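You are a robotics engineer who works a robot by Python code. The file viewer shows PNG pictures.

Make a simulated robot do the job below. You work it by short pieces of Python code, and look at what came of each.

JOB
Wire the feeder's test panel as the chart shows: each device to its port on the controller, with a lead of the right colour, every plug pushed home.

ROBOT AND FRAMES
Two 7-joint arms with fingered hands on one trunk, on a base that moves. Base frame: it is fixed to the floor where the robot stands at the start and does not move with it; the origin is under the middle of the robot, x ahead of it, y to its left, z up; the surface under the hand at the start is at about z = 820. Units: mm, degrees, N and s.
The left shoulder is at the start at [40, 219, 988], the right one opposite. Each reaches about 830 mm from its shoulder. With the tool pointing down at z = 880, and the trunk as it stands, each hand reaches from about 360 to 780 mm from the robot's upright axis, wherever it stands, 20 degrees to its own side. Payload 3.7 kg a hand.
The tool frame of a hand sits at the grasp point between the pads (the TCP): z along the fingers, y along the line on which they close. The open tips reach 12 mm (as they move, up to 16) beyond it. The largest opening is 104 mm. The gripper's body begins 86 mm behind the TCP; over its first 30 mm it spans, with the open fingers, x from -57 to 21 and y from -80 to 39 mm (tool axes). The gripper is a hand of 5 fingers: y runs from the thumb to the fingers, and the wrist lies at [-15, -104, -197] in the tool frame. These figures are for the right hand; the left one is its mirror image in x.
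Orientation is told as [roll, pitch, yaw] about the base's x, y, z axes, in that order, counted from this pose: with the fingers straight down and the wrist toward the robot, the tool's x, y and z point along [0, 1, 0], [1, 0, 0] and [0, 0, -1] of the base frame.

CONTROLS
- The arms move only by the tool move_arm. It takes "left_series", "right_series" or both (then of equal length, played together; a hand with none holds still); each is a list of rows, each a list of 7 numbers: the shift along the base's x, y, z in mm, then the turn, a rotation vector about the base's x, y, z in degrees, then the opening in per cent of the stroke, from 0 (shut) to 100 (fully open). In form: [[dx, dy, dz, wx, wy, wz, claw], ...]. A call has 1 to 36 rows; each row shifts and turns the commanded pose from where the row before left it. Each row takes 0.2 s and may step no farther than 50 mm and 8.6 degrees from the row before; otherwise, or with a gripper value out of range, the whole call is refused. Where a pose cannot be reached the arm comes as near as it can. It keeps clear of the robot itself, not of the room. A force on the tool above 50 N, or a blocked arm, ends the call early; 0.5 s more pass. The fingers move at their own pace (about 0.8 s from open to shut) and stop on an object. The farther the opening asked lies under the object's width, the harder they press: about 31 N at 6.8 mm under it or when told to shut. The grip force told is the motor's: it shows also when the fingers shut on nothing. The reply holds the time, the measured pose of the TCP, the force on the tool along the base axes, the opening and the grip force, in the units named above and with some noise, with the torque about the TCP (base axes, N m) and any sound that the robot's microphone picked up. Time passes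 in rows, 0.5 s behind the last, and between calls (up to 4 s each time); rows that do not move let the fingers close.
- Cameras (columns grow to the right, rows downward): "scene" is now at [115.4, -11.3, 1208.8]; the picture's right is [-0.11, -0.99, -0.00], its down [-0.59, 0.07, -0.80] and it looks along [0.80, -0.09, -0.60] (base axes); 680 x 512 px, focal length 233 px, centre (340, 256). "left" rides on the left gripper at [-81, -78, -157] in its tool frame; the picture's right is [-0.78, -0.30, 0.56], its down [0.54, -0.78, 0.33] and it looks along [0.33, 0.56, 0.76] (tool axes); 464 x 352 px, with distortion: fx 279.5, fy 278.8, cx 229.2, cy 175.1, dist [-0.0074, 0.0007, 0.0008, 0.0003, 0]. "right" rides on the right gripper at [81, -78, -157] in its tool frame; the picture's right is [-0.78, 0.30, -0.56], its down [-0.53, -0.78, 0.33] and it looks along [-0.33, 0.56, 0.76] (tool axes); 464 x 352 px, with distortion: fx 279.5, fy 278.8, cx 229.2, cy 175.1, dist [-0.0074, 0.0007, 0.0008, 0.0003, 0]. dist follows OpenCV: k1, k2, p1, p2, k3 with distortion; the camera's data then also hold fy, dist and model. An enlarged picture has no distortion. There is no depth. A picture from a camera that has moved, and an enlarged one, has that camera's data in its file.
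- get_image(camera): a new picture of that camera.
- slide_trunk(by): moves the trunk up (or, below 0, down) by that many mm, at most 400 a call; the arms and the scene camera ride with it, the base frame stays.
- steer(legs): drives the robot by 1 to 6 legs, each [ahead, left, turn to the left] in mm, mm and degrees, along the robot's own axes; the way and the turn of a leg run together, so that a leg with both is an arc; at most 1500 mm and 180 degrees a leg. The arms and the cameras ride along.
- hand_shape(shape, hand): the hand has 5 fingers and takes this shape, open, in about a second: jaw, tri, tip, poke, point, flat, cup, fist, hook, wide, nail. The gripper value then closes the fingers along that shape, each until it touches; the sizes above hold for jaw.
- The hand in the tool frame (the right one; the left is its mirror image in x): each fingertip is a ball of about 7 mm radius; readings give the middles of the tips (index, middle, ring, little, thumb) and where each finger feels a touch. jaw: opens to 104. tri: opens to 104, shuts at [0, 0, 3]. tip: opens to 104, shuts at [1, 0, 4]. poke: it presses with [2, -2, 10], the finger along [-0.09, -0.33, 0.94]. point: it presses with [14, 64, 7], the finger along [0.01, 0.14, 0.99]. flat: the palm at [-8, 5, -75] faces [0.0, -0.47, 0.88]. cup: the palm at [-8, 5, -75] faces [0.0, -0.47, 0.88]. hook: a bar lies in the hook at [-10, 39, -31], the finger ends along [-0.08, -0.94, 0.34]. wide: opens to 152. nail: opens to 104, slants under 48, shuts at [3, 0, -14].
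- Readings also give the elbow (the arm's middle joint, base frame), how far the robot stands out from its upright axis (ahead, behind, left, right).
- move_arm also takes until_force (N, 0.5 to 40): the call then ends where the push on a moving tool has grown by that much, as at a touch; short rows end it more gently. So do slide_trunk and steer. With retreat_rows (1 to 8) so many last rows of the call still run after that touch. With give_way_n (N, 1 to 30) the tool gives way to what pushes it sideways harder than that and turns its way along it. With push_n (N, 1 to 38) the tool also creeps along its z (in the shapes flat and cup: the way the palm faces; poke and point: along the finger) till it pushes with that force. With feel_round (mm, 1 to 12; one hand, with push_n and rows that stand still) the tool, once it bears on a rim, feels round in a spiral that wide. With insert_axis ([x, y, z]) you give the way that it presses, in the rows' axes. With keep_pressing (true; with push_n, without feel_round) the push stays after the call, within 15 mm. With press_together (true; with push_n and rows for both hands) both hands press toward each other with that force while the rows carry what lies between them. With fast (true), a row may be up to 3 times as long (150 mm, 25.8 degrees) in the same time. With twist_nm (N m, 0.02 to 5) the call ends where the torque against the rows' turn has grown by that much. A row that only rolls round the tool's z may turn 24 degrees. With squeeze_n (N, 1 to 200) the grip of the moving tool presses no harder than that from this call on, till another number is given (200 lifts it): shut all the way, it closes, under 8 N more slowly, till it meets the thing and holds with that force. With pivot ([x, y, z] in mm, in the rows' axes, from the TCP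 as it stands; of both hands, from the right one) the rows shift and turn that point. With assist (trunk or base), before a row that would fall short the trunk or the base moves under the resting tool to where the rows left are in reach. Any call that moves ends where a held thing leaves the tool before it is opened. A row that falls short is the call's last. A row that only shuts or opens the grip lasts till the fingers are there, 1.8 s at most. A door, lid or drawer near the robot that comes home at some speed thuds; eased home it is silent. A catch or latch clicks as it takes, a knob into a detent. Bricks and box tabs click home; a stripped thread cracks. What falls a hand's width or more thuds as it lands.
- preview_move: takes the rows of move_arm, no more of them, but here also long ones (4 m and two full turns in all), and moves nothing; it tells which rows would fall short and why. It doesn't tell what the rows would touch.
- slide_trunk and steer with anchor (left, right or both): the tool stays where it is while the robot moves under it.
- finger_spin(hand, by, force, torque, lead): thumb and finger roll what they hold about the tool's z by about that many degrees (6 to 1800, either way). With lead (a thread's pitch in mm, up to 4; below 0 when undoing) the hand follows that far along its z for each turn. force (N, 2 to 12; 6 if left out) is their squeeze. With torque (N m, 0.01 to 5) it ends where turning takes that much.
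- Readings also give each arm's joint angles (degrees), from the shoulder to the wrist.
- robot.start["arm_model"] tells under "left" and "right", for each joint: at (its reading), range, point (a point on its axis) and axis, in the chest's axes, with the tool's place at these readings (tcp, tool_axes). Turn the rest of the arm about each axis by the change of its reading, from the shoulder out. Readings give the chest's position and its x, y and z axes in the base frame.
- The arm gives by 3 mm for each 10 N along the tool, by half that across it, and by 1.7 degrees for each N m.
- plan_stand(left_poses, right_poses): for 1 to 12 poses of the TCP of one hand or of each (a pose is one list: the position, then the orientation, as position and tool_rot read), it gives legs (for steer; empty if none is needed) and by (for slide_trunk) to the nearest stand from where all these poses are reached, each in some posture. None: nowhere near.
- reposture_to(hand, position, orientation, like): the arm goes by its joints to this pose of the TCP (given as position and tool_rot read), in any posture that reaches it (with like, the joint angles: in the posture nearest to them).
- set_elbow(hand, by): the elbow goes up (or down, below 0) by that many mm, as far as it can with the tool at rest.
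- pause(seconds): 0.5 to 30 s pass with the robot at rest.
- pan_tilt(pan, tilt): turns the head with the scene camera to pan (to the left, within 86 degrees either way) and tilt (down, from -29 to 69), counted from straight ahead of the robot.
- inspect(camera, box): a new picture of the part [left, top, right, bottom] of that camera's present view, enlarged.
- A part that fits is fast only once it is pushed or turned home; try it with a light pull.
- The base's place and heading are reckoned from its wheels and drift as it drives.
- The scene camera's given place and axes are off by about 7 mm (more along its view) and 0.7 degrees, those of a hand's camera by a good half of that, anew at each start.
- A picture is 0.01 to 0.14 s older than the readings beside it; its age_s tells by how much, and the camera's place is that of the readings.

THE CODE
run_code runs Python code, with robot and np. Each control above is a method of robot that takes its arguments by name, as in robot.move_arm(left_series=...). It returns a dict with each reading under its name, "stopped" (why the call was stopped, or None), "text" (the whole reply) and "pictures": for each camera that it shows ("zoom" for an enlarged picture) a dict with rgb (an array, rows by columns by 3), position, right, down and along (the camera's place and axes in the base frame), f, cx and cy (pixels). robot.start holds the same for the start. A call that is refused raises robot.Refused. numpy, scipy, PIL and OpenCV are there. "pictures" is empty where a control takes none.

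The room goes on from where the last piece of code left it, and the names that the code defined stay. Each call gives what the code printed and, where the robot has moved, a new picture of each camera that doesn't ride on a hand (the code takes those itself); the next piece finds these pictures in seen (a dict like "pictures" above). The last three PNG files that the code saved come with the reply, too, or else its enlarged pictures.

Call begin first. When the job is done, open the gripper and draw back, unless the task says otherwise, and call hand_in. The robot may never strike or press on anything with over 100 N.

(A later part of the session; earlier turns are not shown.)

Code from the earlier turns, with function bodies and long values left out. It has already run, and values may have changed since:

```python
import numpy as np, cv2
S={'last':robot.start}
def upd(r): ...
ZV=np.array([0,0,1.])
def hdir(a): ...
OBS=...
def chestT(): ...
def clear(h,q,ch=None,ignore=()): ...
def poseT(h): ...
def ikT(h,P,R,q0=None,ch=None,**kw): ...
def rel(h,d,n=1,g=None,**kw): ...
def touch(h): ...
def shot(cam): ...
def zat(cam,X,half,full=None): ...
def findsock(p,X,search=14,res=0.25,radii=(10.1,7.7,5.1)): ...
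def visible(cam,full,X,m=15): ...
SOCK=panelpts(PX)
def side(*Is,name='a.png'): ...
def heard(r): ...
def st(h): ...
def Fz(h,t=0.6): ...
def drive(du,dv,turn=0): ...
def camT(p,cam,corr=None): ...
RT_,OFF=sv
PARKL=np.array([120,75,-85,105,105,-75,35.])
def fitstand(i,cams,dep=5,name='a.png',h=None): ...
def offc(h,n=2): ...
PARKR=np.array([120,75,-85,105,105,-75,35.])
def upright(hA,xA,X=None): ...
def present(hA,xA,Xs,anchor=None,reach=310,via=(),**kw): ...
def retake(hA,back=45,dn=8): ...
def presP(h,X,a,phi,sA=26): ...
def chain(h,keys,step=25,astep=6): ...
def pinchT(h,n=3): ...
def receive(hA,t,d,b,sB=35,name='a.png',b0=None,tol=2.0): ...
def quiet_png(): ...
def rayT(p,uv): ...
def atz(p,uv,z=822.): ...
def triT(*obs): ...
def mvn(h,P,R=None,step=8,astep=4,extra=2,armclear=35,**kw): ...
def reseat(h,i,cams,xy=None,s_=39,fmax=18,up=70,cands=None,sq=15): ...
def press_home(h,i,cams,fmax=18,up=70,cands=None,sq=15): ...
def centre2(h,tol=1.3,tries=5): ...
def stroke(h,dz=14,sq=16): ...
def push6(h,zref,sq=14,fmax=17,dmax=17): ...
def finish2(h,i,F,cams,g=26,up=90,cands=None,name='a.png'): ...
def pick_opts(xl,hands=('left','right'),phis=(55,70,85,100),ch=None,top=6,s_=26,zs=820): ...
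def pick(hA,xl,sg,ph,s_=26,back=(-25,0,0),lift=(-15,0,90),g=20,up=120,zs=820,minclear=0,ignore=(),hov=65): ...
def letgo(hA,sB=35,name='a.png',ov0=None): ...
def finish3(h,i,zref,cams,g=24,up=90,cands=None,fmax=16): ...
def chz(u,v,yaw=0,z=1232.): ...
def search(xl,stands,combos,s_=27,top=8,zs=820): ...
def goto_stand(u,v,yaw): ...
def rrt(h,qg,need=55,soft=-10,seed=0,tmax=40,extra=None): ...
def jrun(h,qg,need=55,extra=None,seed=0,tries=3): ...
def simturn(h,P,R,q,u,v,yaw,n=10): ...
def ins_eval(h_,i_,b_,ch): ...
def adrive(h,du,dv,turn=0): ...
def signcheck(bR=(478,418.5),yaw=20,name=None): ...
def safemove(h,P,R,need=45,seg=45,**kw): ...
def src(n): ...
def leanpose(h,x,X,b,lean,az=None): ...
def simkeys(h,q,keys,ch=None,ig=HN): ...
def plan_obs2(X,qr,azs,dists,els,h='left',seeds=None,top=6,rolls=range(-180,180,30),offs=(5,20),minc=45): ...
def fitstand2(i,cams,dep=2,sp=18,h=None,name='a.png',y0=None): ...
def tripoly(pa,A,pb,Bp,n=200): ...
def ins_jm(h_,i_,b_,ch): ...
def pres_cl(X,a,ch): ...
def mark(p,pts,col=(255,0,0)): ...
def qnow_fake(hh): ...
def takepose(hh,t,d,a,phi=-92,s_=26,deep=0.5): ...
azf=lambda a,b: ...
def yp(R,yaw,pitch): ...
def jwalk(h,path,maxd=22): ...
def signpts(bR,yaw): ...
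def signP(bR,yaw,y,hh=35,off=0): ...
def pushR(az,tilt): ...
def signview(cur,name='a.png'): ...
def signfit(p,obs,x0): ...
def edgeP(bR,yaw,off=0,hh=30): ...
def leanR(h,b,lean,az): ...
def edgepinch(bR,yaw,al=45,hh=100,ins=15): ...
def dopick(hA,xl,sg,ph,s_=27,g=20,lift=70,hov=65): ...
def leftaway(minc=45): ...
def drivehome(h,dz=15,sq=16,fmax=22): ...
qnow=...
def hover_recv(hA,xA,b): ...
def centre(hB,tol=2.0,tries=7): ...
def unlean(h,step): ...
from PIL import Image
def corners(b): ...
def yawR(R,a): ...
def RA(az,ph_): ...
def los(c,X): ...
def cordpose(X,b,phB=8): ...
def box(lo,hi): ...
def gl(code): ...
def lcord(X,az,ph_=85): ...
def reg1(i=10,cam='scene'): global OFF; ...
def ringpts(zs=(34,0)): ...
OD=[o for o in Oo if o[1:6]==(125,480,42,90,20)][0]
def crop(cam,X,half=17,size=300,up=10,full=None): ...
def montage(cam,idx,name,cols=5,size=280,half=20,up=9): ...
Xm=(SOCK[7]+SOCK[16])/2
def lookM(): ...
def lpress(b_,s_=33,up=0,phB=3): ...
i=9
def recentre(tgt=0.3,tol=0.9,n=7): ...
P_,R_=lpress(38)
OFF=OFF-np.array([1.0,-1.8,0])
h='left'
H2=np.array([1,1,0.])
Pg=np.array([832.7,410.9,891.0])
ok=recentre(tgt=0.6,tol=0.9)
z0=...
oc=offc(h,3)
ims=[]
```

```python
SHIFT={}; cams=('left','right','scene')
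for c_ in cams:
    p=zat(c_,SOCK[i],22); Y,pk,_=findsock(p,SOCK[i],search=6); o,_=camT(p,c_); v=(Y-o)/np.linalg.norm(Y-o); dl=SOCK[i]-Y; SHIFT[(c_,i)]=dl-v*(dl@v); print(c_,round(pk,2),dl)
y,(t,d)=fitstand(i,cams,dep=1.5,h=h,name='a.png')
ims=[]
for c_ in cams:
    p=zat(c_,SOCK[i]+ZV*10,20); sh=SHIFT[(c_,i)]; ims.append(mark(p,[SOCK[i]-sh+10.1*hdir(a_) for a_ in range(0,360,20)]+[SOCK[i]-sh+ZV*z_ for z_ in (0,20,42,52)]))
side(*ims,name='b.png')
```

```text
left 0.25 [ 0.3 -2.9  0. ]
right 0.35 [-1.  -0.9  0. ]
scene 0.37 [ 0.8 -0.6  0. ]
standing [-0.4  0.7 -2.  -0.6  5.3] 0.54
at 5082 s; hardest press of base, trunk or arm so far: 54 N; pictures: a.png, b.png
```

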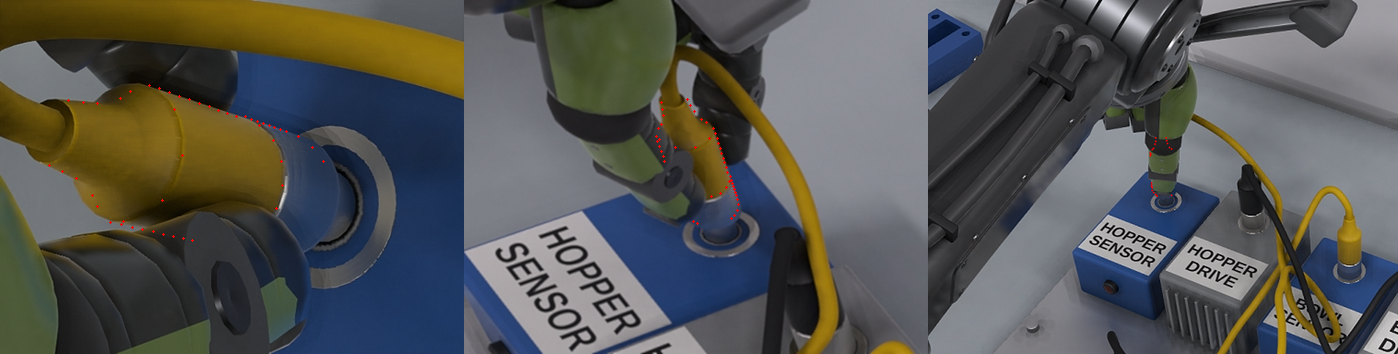

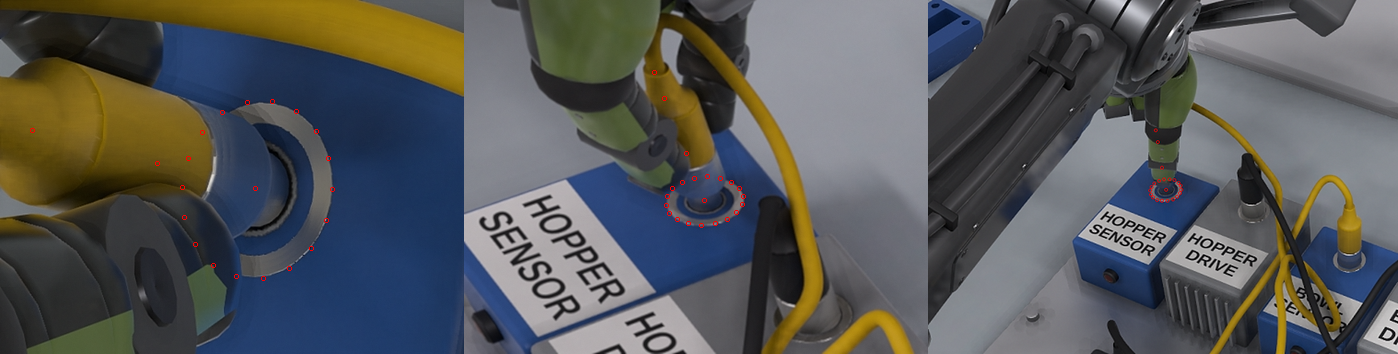

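```python
rel(h,[-0.3,1.0,0],n=1); print(offc(h,3),Fz(h,.5))
z0=poseT(h)[0][2]; rel(h,[0,0,0],g=0,n=2,squeeze_n=17)
r=rel(h,np.array([0,0,-16.5])-R_[:,1]*H2*0.8,n=4); F=RT_.T@np.array(r[h+'_wrist_force']); print('%.1f'%(z0-poseT(h)[0][2]),F,'tool xy',F@R_[:,0],F@R_[:,1],heard(r),r[h+'_grip_width'],touch(h))
for k in range(2):
    if r[h+'_grip_width']>4.5 and np.linalg.norm(F[:2])<5 and F[2]<13:
        r=rel(h,np.r_[np.clip(F[:2]*0.5,-1.5,1.5)*(np.abs(F[:2])>0.9),-2.2],n=1); F=RT_.T@np.array(r[h+'_wrist_force']); print('%.1f'%(z0-poseT(h)[0][2]),F,'tool xy',F@R_[:,0],F@R_[:,1],heard(r),r[h+'_grip_width'],touch(h))
r=rel(h,np.array([0,0,float(np.clip((F[2]-5)/1.7,0,8))]),n=1); print(RT_.T@np.array(r[h+'_wrist_force']),heard(r))
rel(h,[0,0,0],g=0,n=1,squeeze_n=5)
side(crop('left',SOCK[i],16,400,4),crop('right',SOCK[i],16,400,4),crop('right',SOCK[11],16,400,4),name='b.png')
```

```text
[0.2 0.  0.3] [-0.8 -1.8  0.1]
10.5 [ 0.1 -0.1 10. ] tool xy 0.38577559720951216 0.03191647905952251 ['heard: snap'] 5.5 [[-0.5, 7.6, 3.3], None, None, None, [0.8, -7.3, 2.5]]
10.7 [-0.3 -0.1 11.3] tool xy 0.6652347934967604 -0.3074620351074693 [] 5.6 [[-1.5, 7.0, 3.6], None, None, None, [0.4, -7.3, 3.1]]
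11.0 [-1.5 -0.4 14.7] tool xy 1.3927160523099626 -1.3785257270906701 [] 5.7 [[-1.8, 6.2, 4.2], None, None, None, [1.1, -7.1, 3.4]]
[ 0.3 -1.6  7.4] []
at 5088 s; hardest press of base, trunk or arm so far: 54 N; pictures: scene, b.png
```

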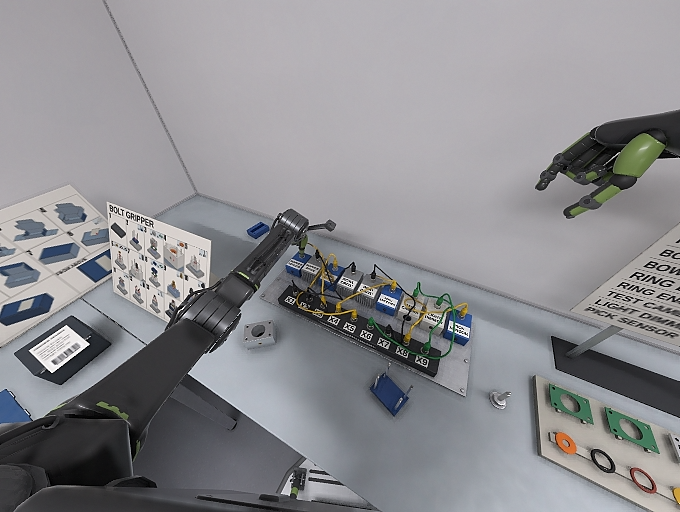

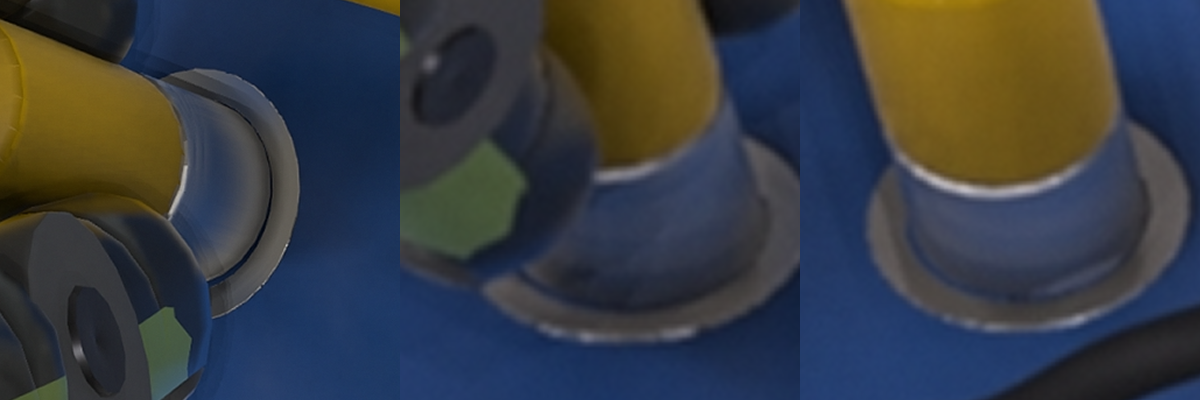

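```python
r=rel(h,[0,0,1.5],g=28,n=2,squeeze_n=18); print(Fz(h,.5),heard(r),poseT(h)[0])
r=rel(h,[-1.5,2.5,0],n=1); r=rel(h,[0,0,85],n=12,until_force=2); print(r['stopped'],heard(r)); st(h)
upd(robot.pause(seconds=5))
side(crop('left',SOCK[i],16,350,4),crop('right',SOCK[i],16,350,4),crop('scene',SOCK[i],16,350,4),crop('right',SOCK[11],16,350,4),name='b.png')
```

```text
[ 0.2  0.1 -1.6] [] [829.3 410.8 883.4]
None []
left T [827.7 411.2 967.8] F [ 0.2 -0.2 -0.8] w 29.3 gf 0.0 q [ 59  13 -34  61  12 -80  36] clr (43.9, 'tipI', 'plug9') []
at 5101 s; hardest press of base, trunk or arm so far: 54 N; pictures: scene, b.png
```

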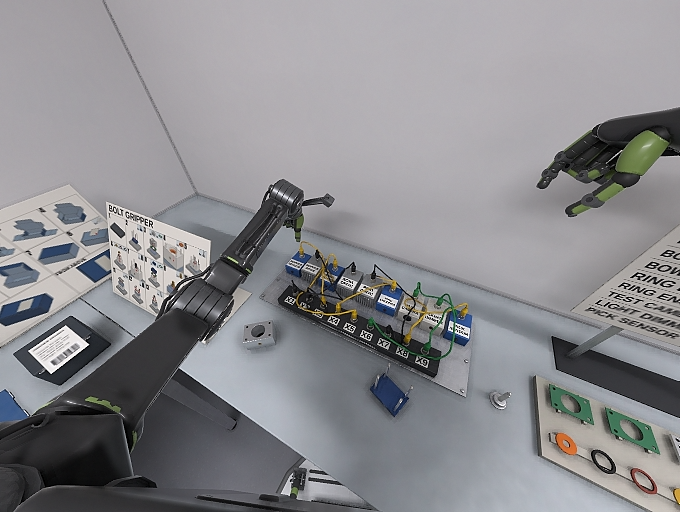

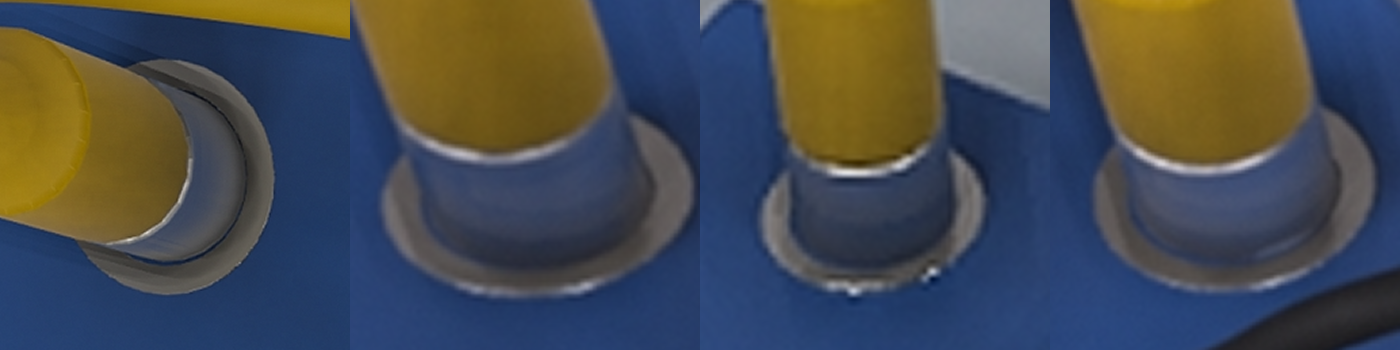

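```python
rel(h,[-10,0,90],n=5); jwalk('left',rrt('left',PARKL,need=62))
c,C=chestT(); drive(268-c[0],103-c[1]); upd(robot.pan_tilt(pan=-8,tilt=47)); OFF=OFF+np.array([1.0,-1.8,0]); print(chestT()[0])
q,e=ikT('left',OD[6],OD[7],OD[8]); print(np.round(q),e,clear('left',q)); jrun('left',q,need=58)
montage('left',[9,10,11,0,1,12],'a.png',cols=3,size=360,half=15,up=4)
```

```text
left T [ 571.5  410.4 1271.1] F [0.8 0.7 0. ] w 29.3 gf 0.0 q [118  75 -82 105 105 -76  35] clr (189.5, 'tipI', 'sign') []
clear [(176.7, 'tipI', 'sign'), (118.2, 'palm2', 'chart')]
None [] chest [ 267.   105.7 1233.4]
[ 267.9  104.3 1233.4]
[  81.   31.  -52.   47.  113.  -96. -120.] 0.13276319214277127 (88.9, 'cam', 'sign')
  path [[81, 31, -52, 47, 113, -96, -120]]
left T [ 755.3  512.6 1124.7] F [-0.4 -0.3 -0.6] w 29.3 gf 0.1 q [  82   32  -54   49  115  -96 -119] clr (89.4, 'cam', 'sign') []
at 5115 s; hardest press of base, trunk or arm so far: 54 N; pictures: scene, a.png
```

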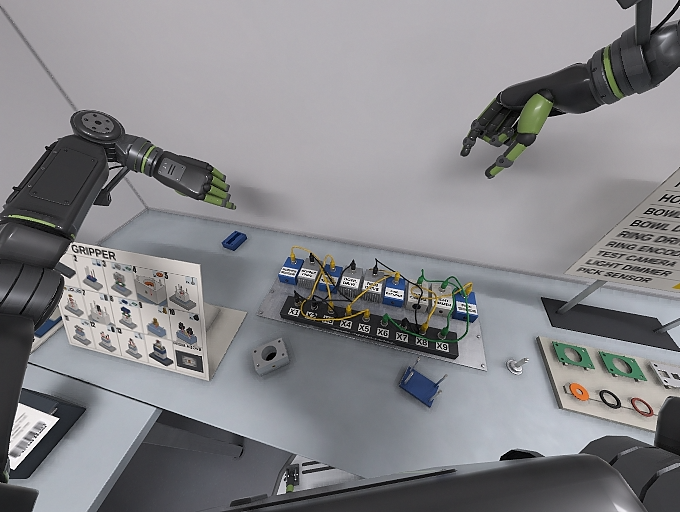

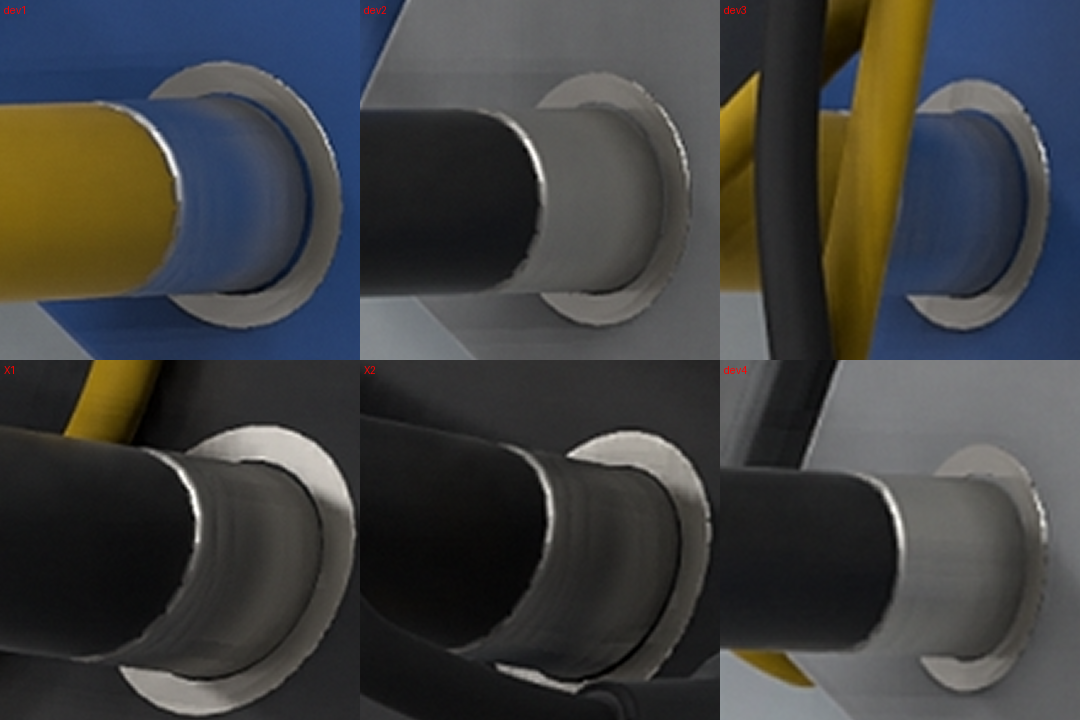

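```python
leftaway(); jrun('left',PARKL,need=58)
Oo=plan_obs2(Xm+[20,-10,0],[qnow('left')],[245,260],[380],[42],h='right',seeds=[[103,111,-104,115,130,-58,-110],[90,30,-90,90,80,-70,40]],rolls=(-120,-90,-60),offs=(20,),top=5,minc=75)
path=rrt('right',Oo[0][8],need=70); print([np.round(k).astype(int).tolist() for k in path])
```

```text
away (100.5, 17, 314, 0.6, 0.25)
left T [ 714.5  612.7 1307.3] F [ 1.1 -0.4  0. ] w 29.3 gf 0.1 q [109  32 -57  31 100 -99 -66] clr (232.5, 'tipT', 'sign') []
  path [[120, 75, -85, 105, 105, -75, 35]]
left T [ 567.9  544.  1265.6] F [-0.6 -0.6  0.2] w 29.3 gf 0.0 q [117  75 -81 105 104 -76  36] clr (171.9, 'tipI', 'sign') []
130 (245, 380, 42, -120, 20) [ 741. -134. 1052.] [ 104  109 -102  116  126  -66 -136] ((106.9, 'fore', 'chart'), 314)
130 (245, 380, 42, -120, 20) [ 741. -134. 1052.] [ 104  109 -102  116  126  -66 -136] ((106.9, 'fore', 'chart'), 314)
130 (245, 380, 42, -120, 20) [ 741. -134. 1052.] [ 100  109 -100  116  127  -65 -137] ((106.9, 'fore', 'chart'), 314)
[[104, 109, -102, 116, 126, -66, -136]]
at 5121 s; hardest press of base, trunk or arm so far: 54 N; pictures: scene
```

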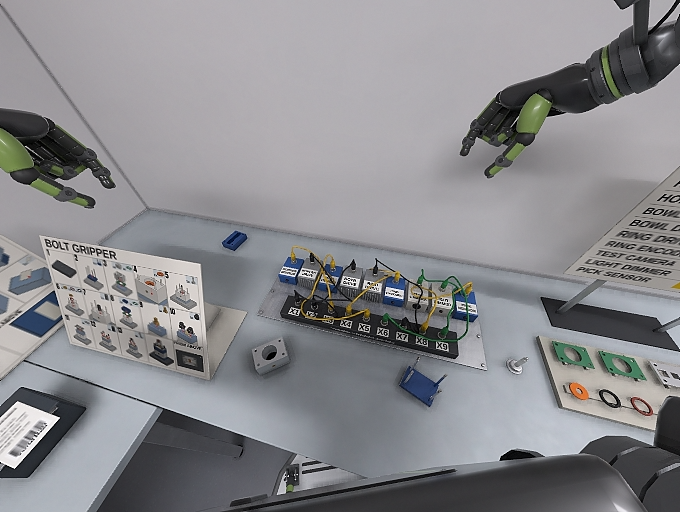

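```python
ok=jwalk('right',path); print(ok,clear('right',qnow('right')))
montage('right',[13,14,15,16,17],'a.png',cols=3,size=360,half=15,up=4); montage('right',[3,4,5,6,7,8],'b.png',cols=3,size=360,half=15,up=4)
```

```text
right T [ 740.5 -135.3 1055.3] F [ 0.7 -0.3 -0.1] w 49.1 gf 0.1 q [ 101  110 -100  116  126  -65 -137] clr (111.1, 'fore', 'chart') []
True (111.1, 'fore', 'chart')
at 5128 s; hardest press of base, trunk or arm so far: 54 N; pictures: scene, a.png, b.png
```

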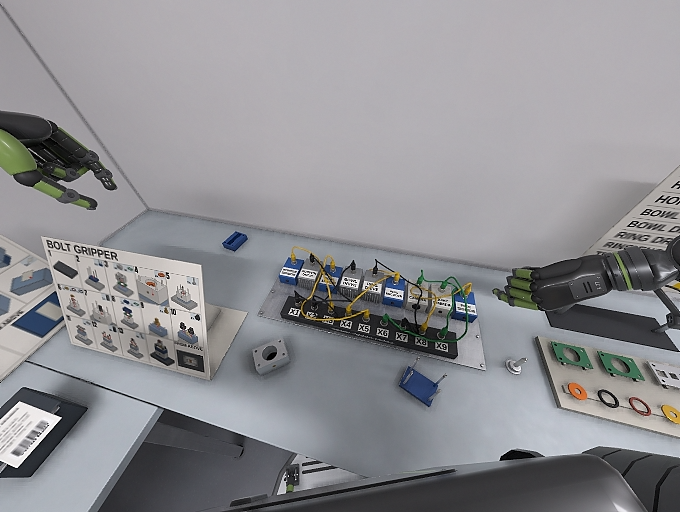

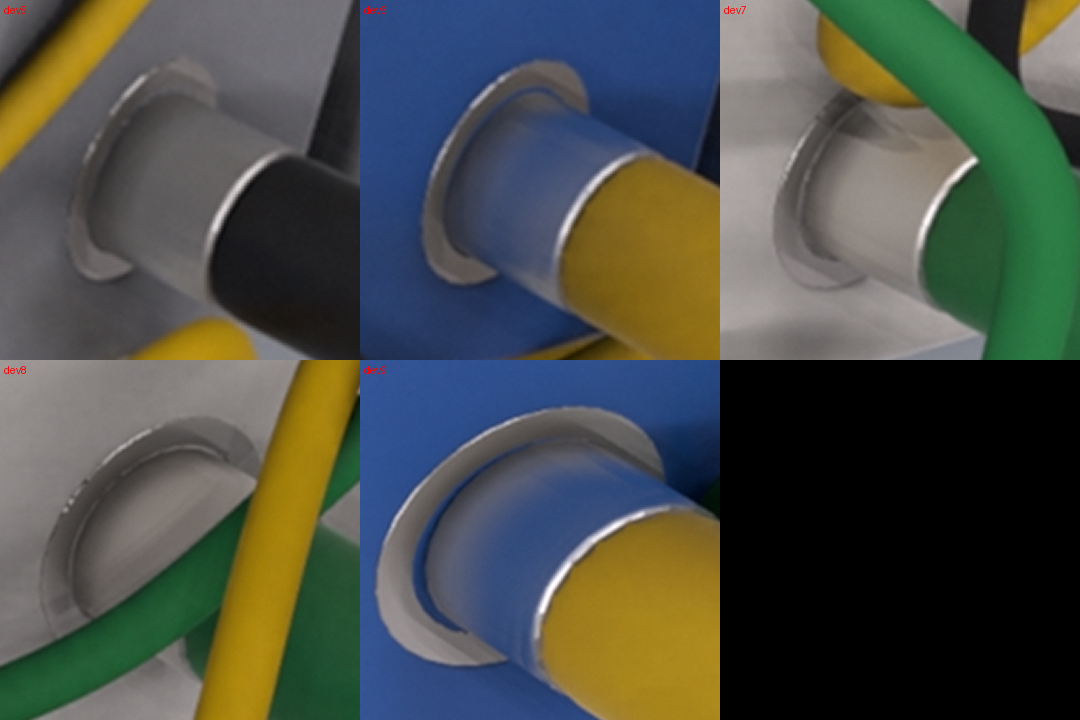

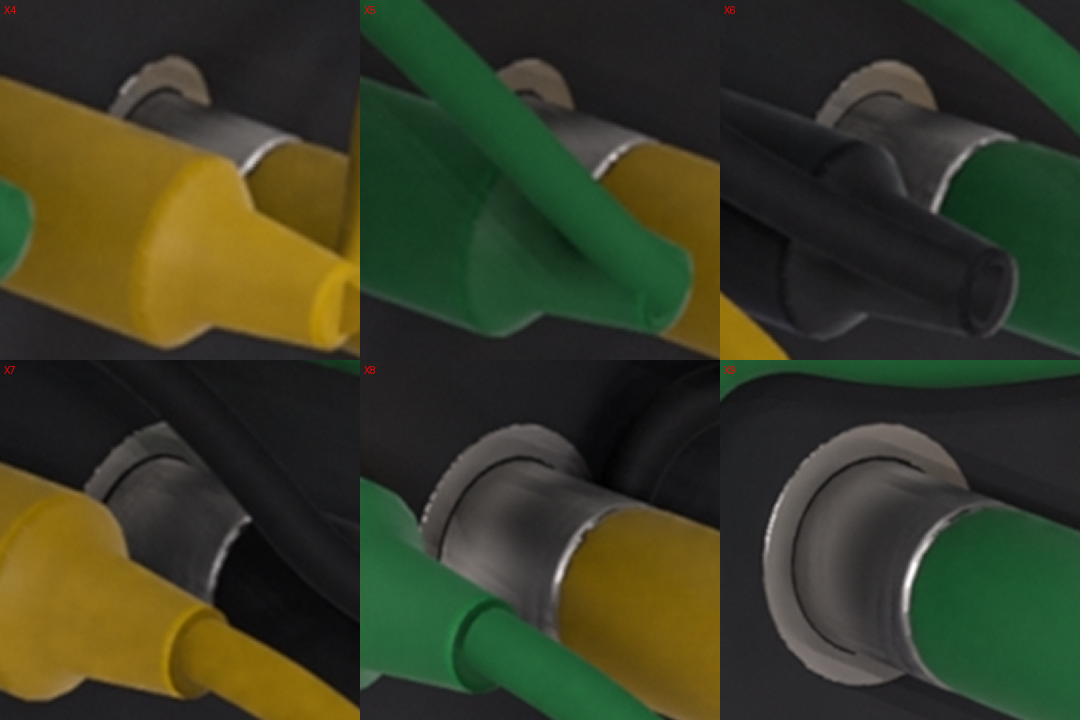

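```python
jwalk('right',rrt('right',PARKR,need=70))
c,C=chestT(); drive(120-c[0],40-c[1]); print(chestT()[0])
p=zat('left',corners(OBS['chart']),10) if visible('left',shot('left'),OBS['chart'][0]) else None
upd(robot.pan_tilt(pan=-50,tilt=20)); p2=zat('scene',corners(OBS['chart']),10); Image.fromarray(p2['rgb']).save('c.png')
if p is not None: Image.fromarray(p['rgb']).resize((928,704),Image.LANCZOS).save('b.png')
upd(robot.pan_tilt(pan=-18,tilt=38))
```

```text
right T [ 783.8  -49.7 1191.5] F [-0.4 -0.3  0.3] w 49.1 gf 0.0 q [103  84 -76 108 109 -73  -7] clr (133.6, 'fore', 'chart') []
  differs 13 [115.  84. -89. 108. 110. -73.  -8.]
clear [(169.9, 'tipI', 'sign'), (133.6, 'fore', 'chart')]
None [] chest [ 114.7   37.4 1234.5]
[ 114.7   37.4 1234.5]
at 5139 s; hardest press of base, trunk or arm so far: 54 N; pictures: scene, c.png
```

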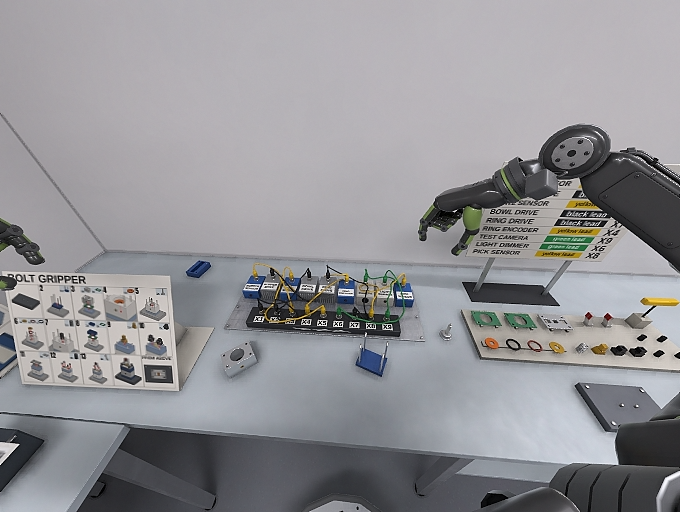

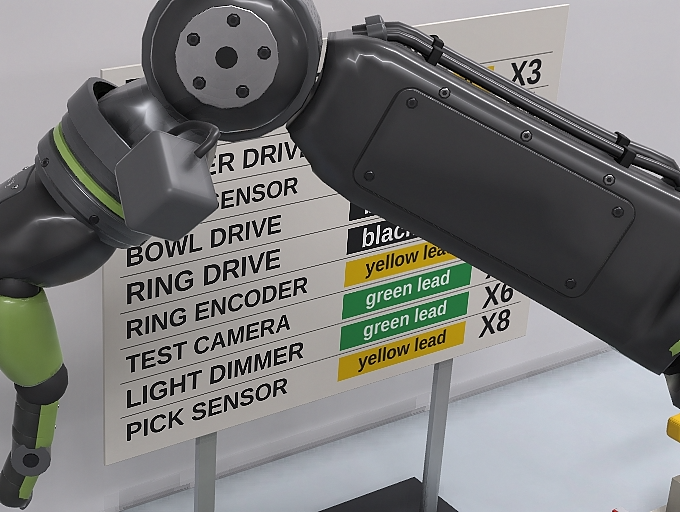

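```python
Pc,Rc=poseT('right'); K=[(Pc+[-20,20,130],Rc),(Pc+[-50,30,260],Rc)]
for oo in simkeys('right',qnow('right'),[(Pc,Rc)]+K,ig=()): print(oo)
for P_,R__ in K: mvn('right',P_,R__,step=22,armclear=70,extra=0)
rel('right',[0,0,0],g=100,n=4); rel('left',[0,0,30],g=100,n=4); st('right'); st('left')
upd(robot.pan_tilt(pan=-50,tilt=20)); p2=zat('scene',corners(OBS['chart']),10); Image.fromarray(p2['rgb']).save('c.png')
upd(robot.pan_tilt(pan=-20,tilt=37))
Image.fromarray(robot.start['pictures']['scene']['rgb']).save('start.png')
```

```text
([117, 70, -68, 97, 111, -92, 2], np.float64(0.0), 23, (227.9, 'edge', 'chart'))
([132, 53, -66, 75, 111, -108, 5], np.float64(0.0), 7, (285.2, 'c3', 'chart'))
right T [ 580.5  -89.3 1452.7] F [-1.2  0.5  0.5] w 97.0 gf 0.0 q [ 132   54  -65   76  111 -108    6] clr (331.8, 'fore', 'chart') []
left T [ 416.5  474.9 1296.2] F [0.4 0.6 0.8] w 92.1 gf 0.1 q [117  72 -77 101 105 -80  36] clr (262.7, 'tipI', 'sign') []
at 5157 s; hardest press of base, trunk or arm so far: 54 N; pictures: scene, c.png, start.png
```

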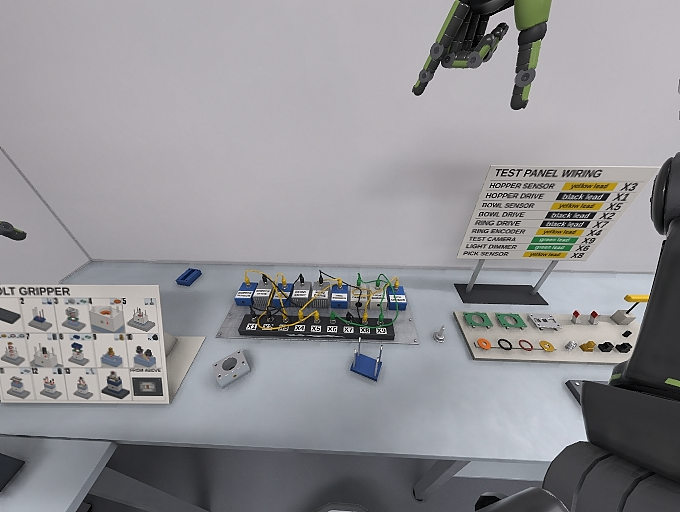

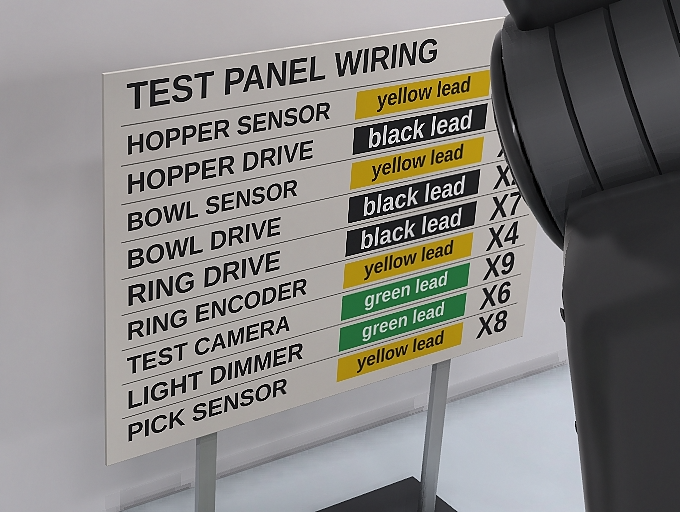

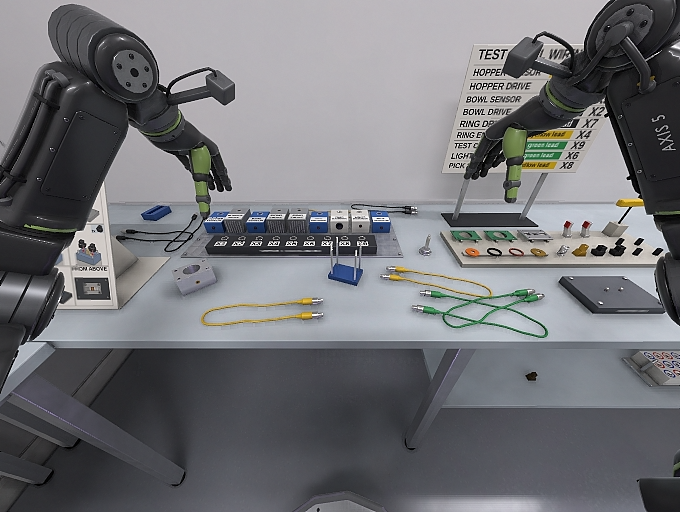

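```python
upd(robot.pause(seconds=10))
p=zat('scene',corners(OBS['chart']),5); pc=p['rgb']
p=zat('scene',[SOCK[0]+[-50,40,0],SOCK[8]+[-50,-60,0],SOCK[9]+[0,30,80],SOCK[17]+[0,-50,80]],10); side(p['rgb'],pc,name='a.png')
ims=[]
for k in ('alu','fixbase','spindle','blue'):
    p=zat('scene',OBS[k][0],70); ims.append(mark(p,corners(OBS[k])).resize((340,256)))
p=zat('scene',[[450,485,820],[595,485,1085],[636,487,820]],40); ims.append(mark(p,[[449.5,485.3,820]]).resize((340,256)))
side(*ims,name='b.png')
montage('scene',range(18),'c.png',cols=9,size=170,half=20,up=9)
print(S['last']['hardest press of base, trunk or arm so far'])
```

```text
54 N
at 5194 s; hardest press of base, trunk or arm so far: 54 N; pictures: scene, a.png, b.png, c.png
```

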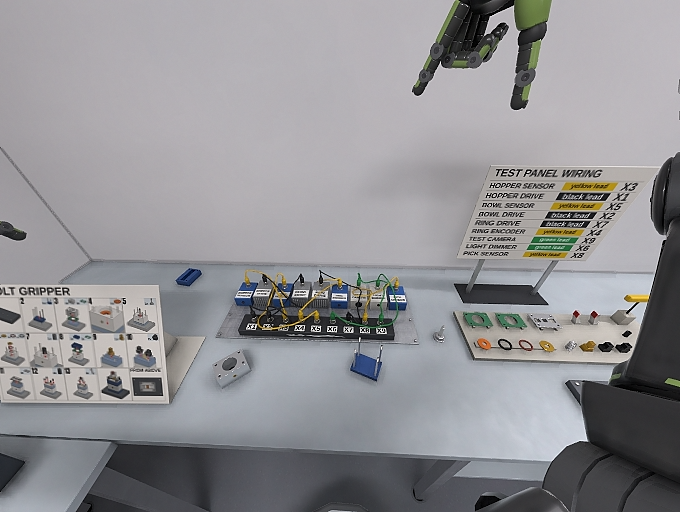

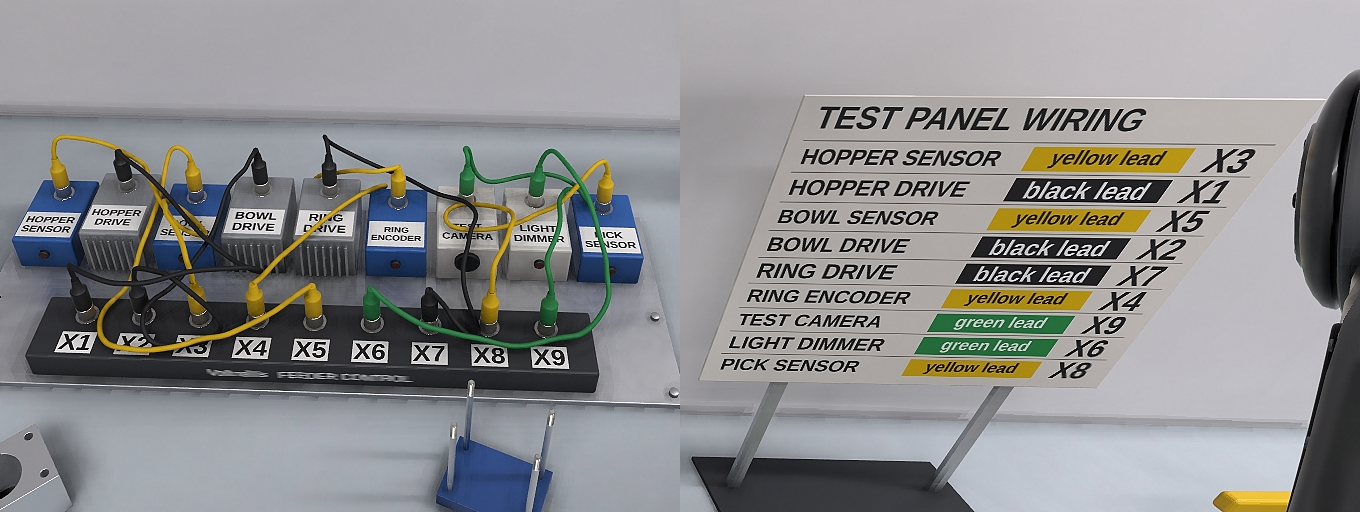

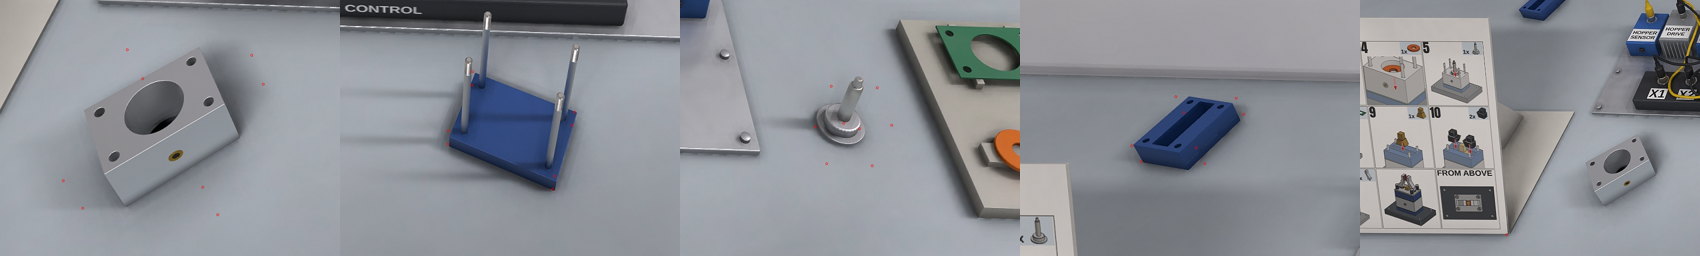

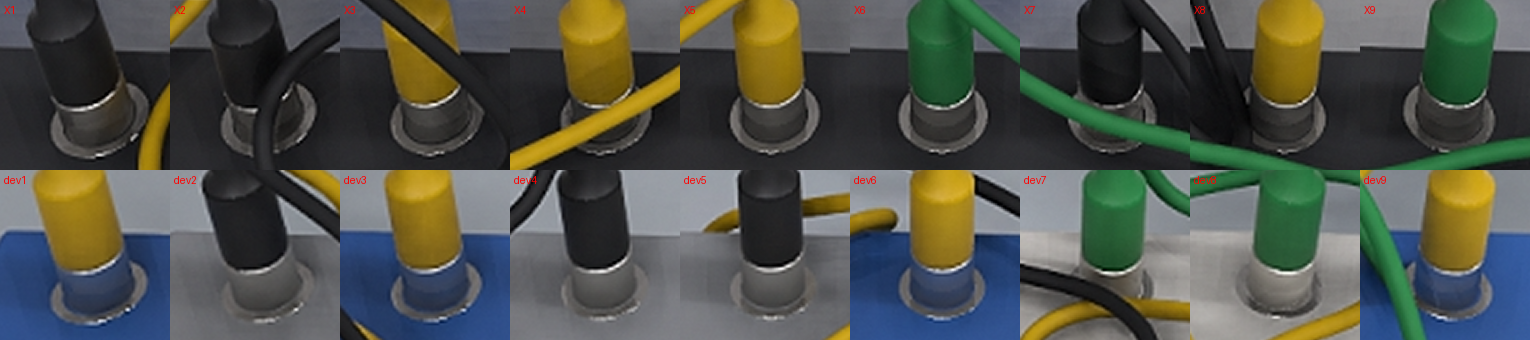

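Request:
hand_in()

```text
Handed in.
```

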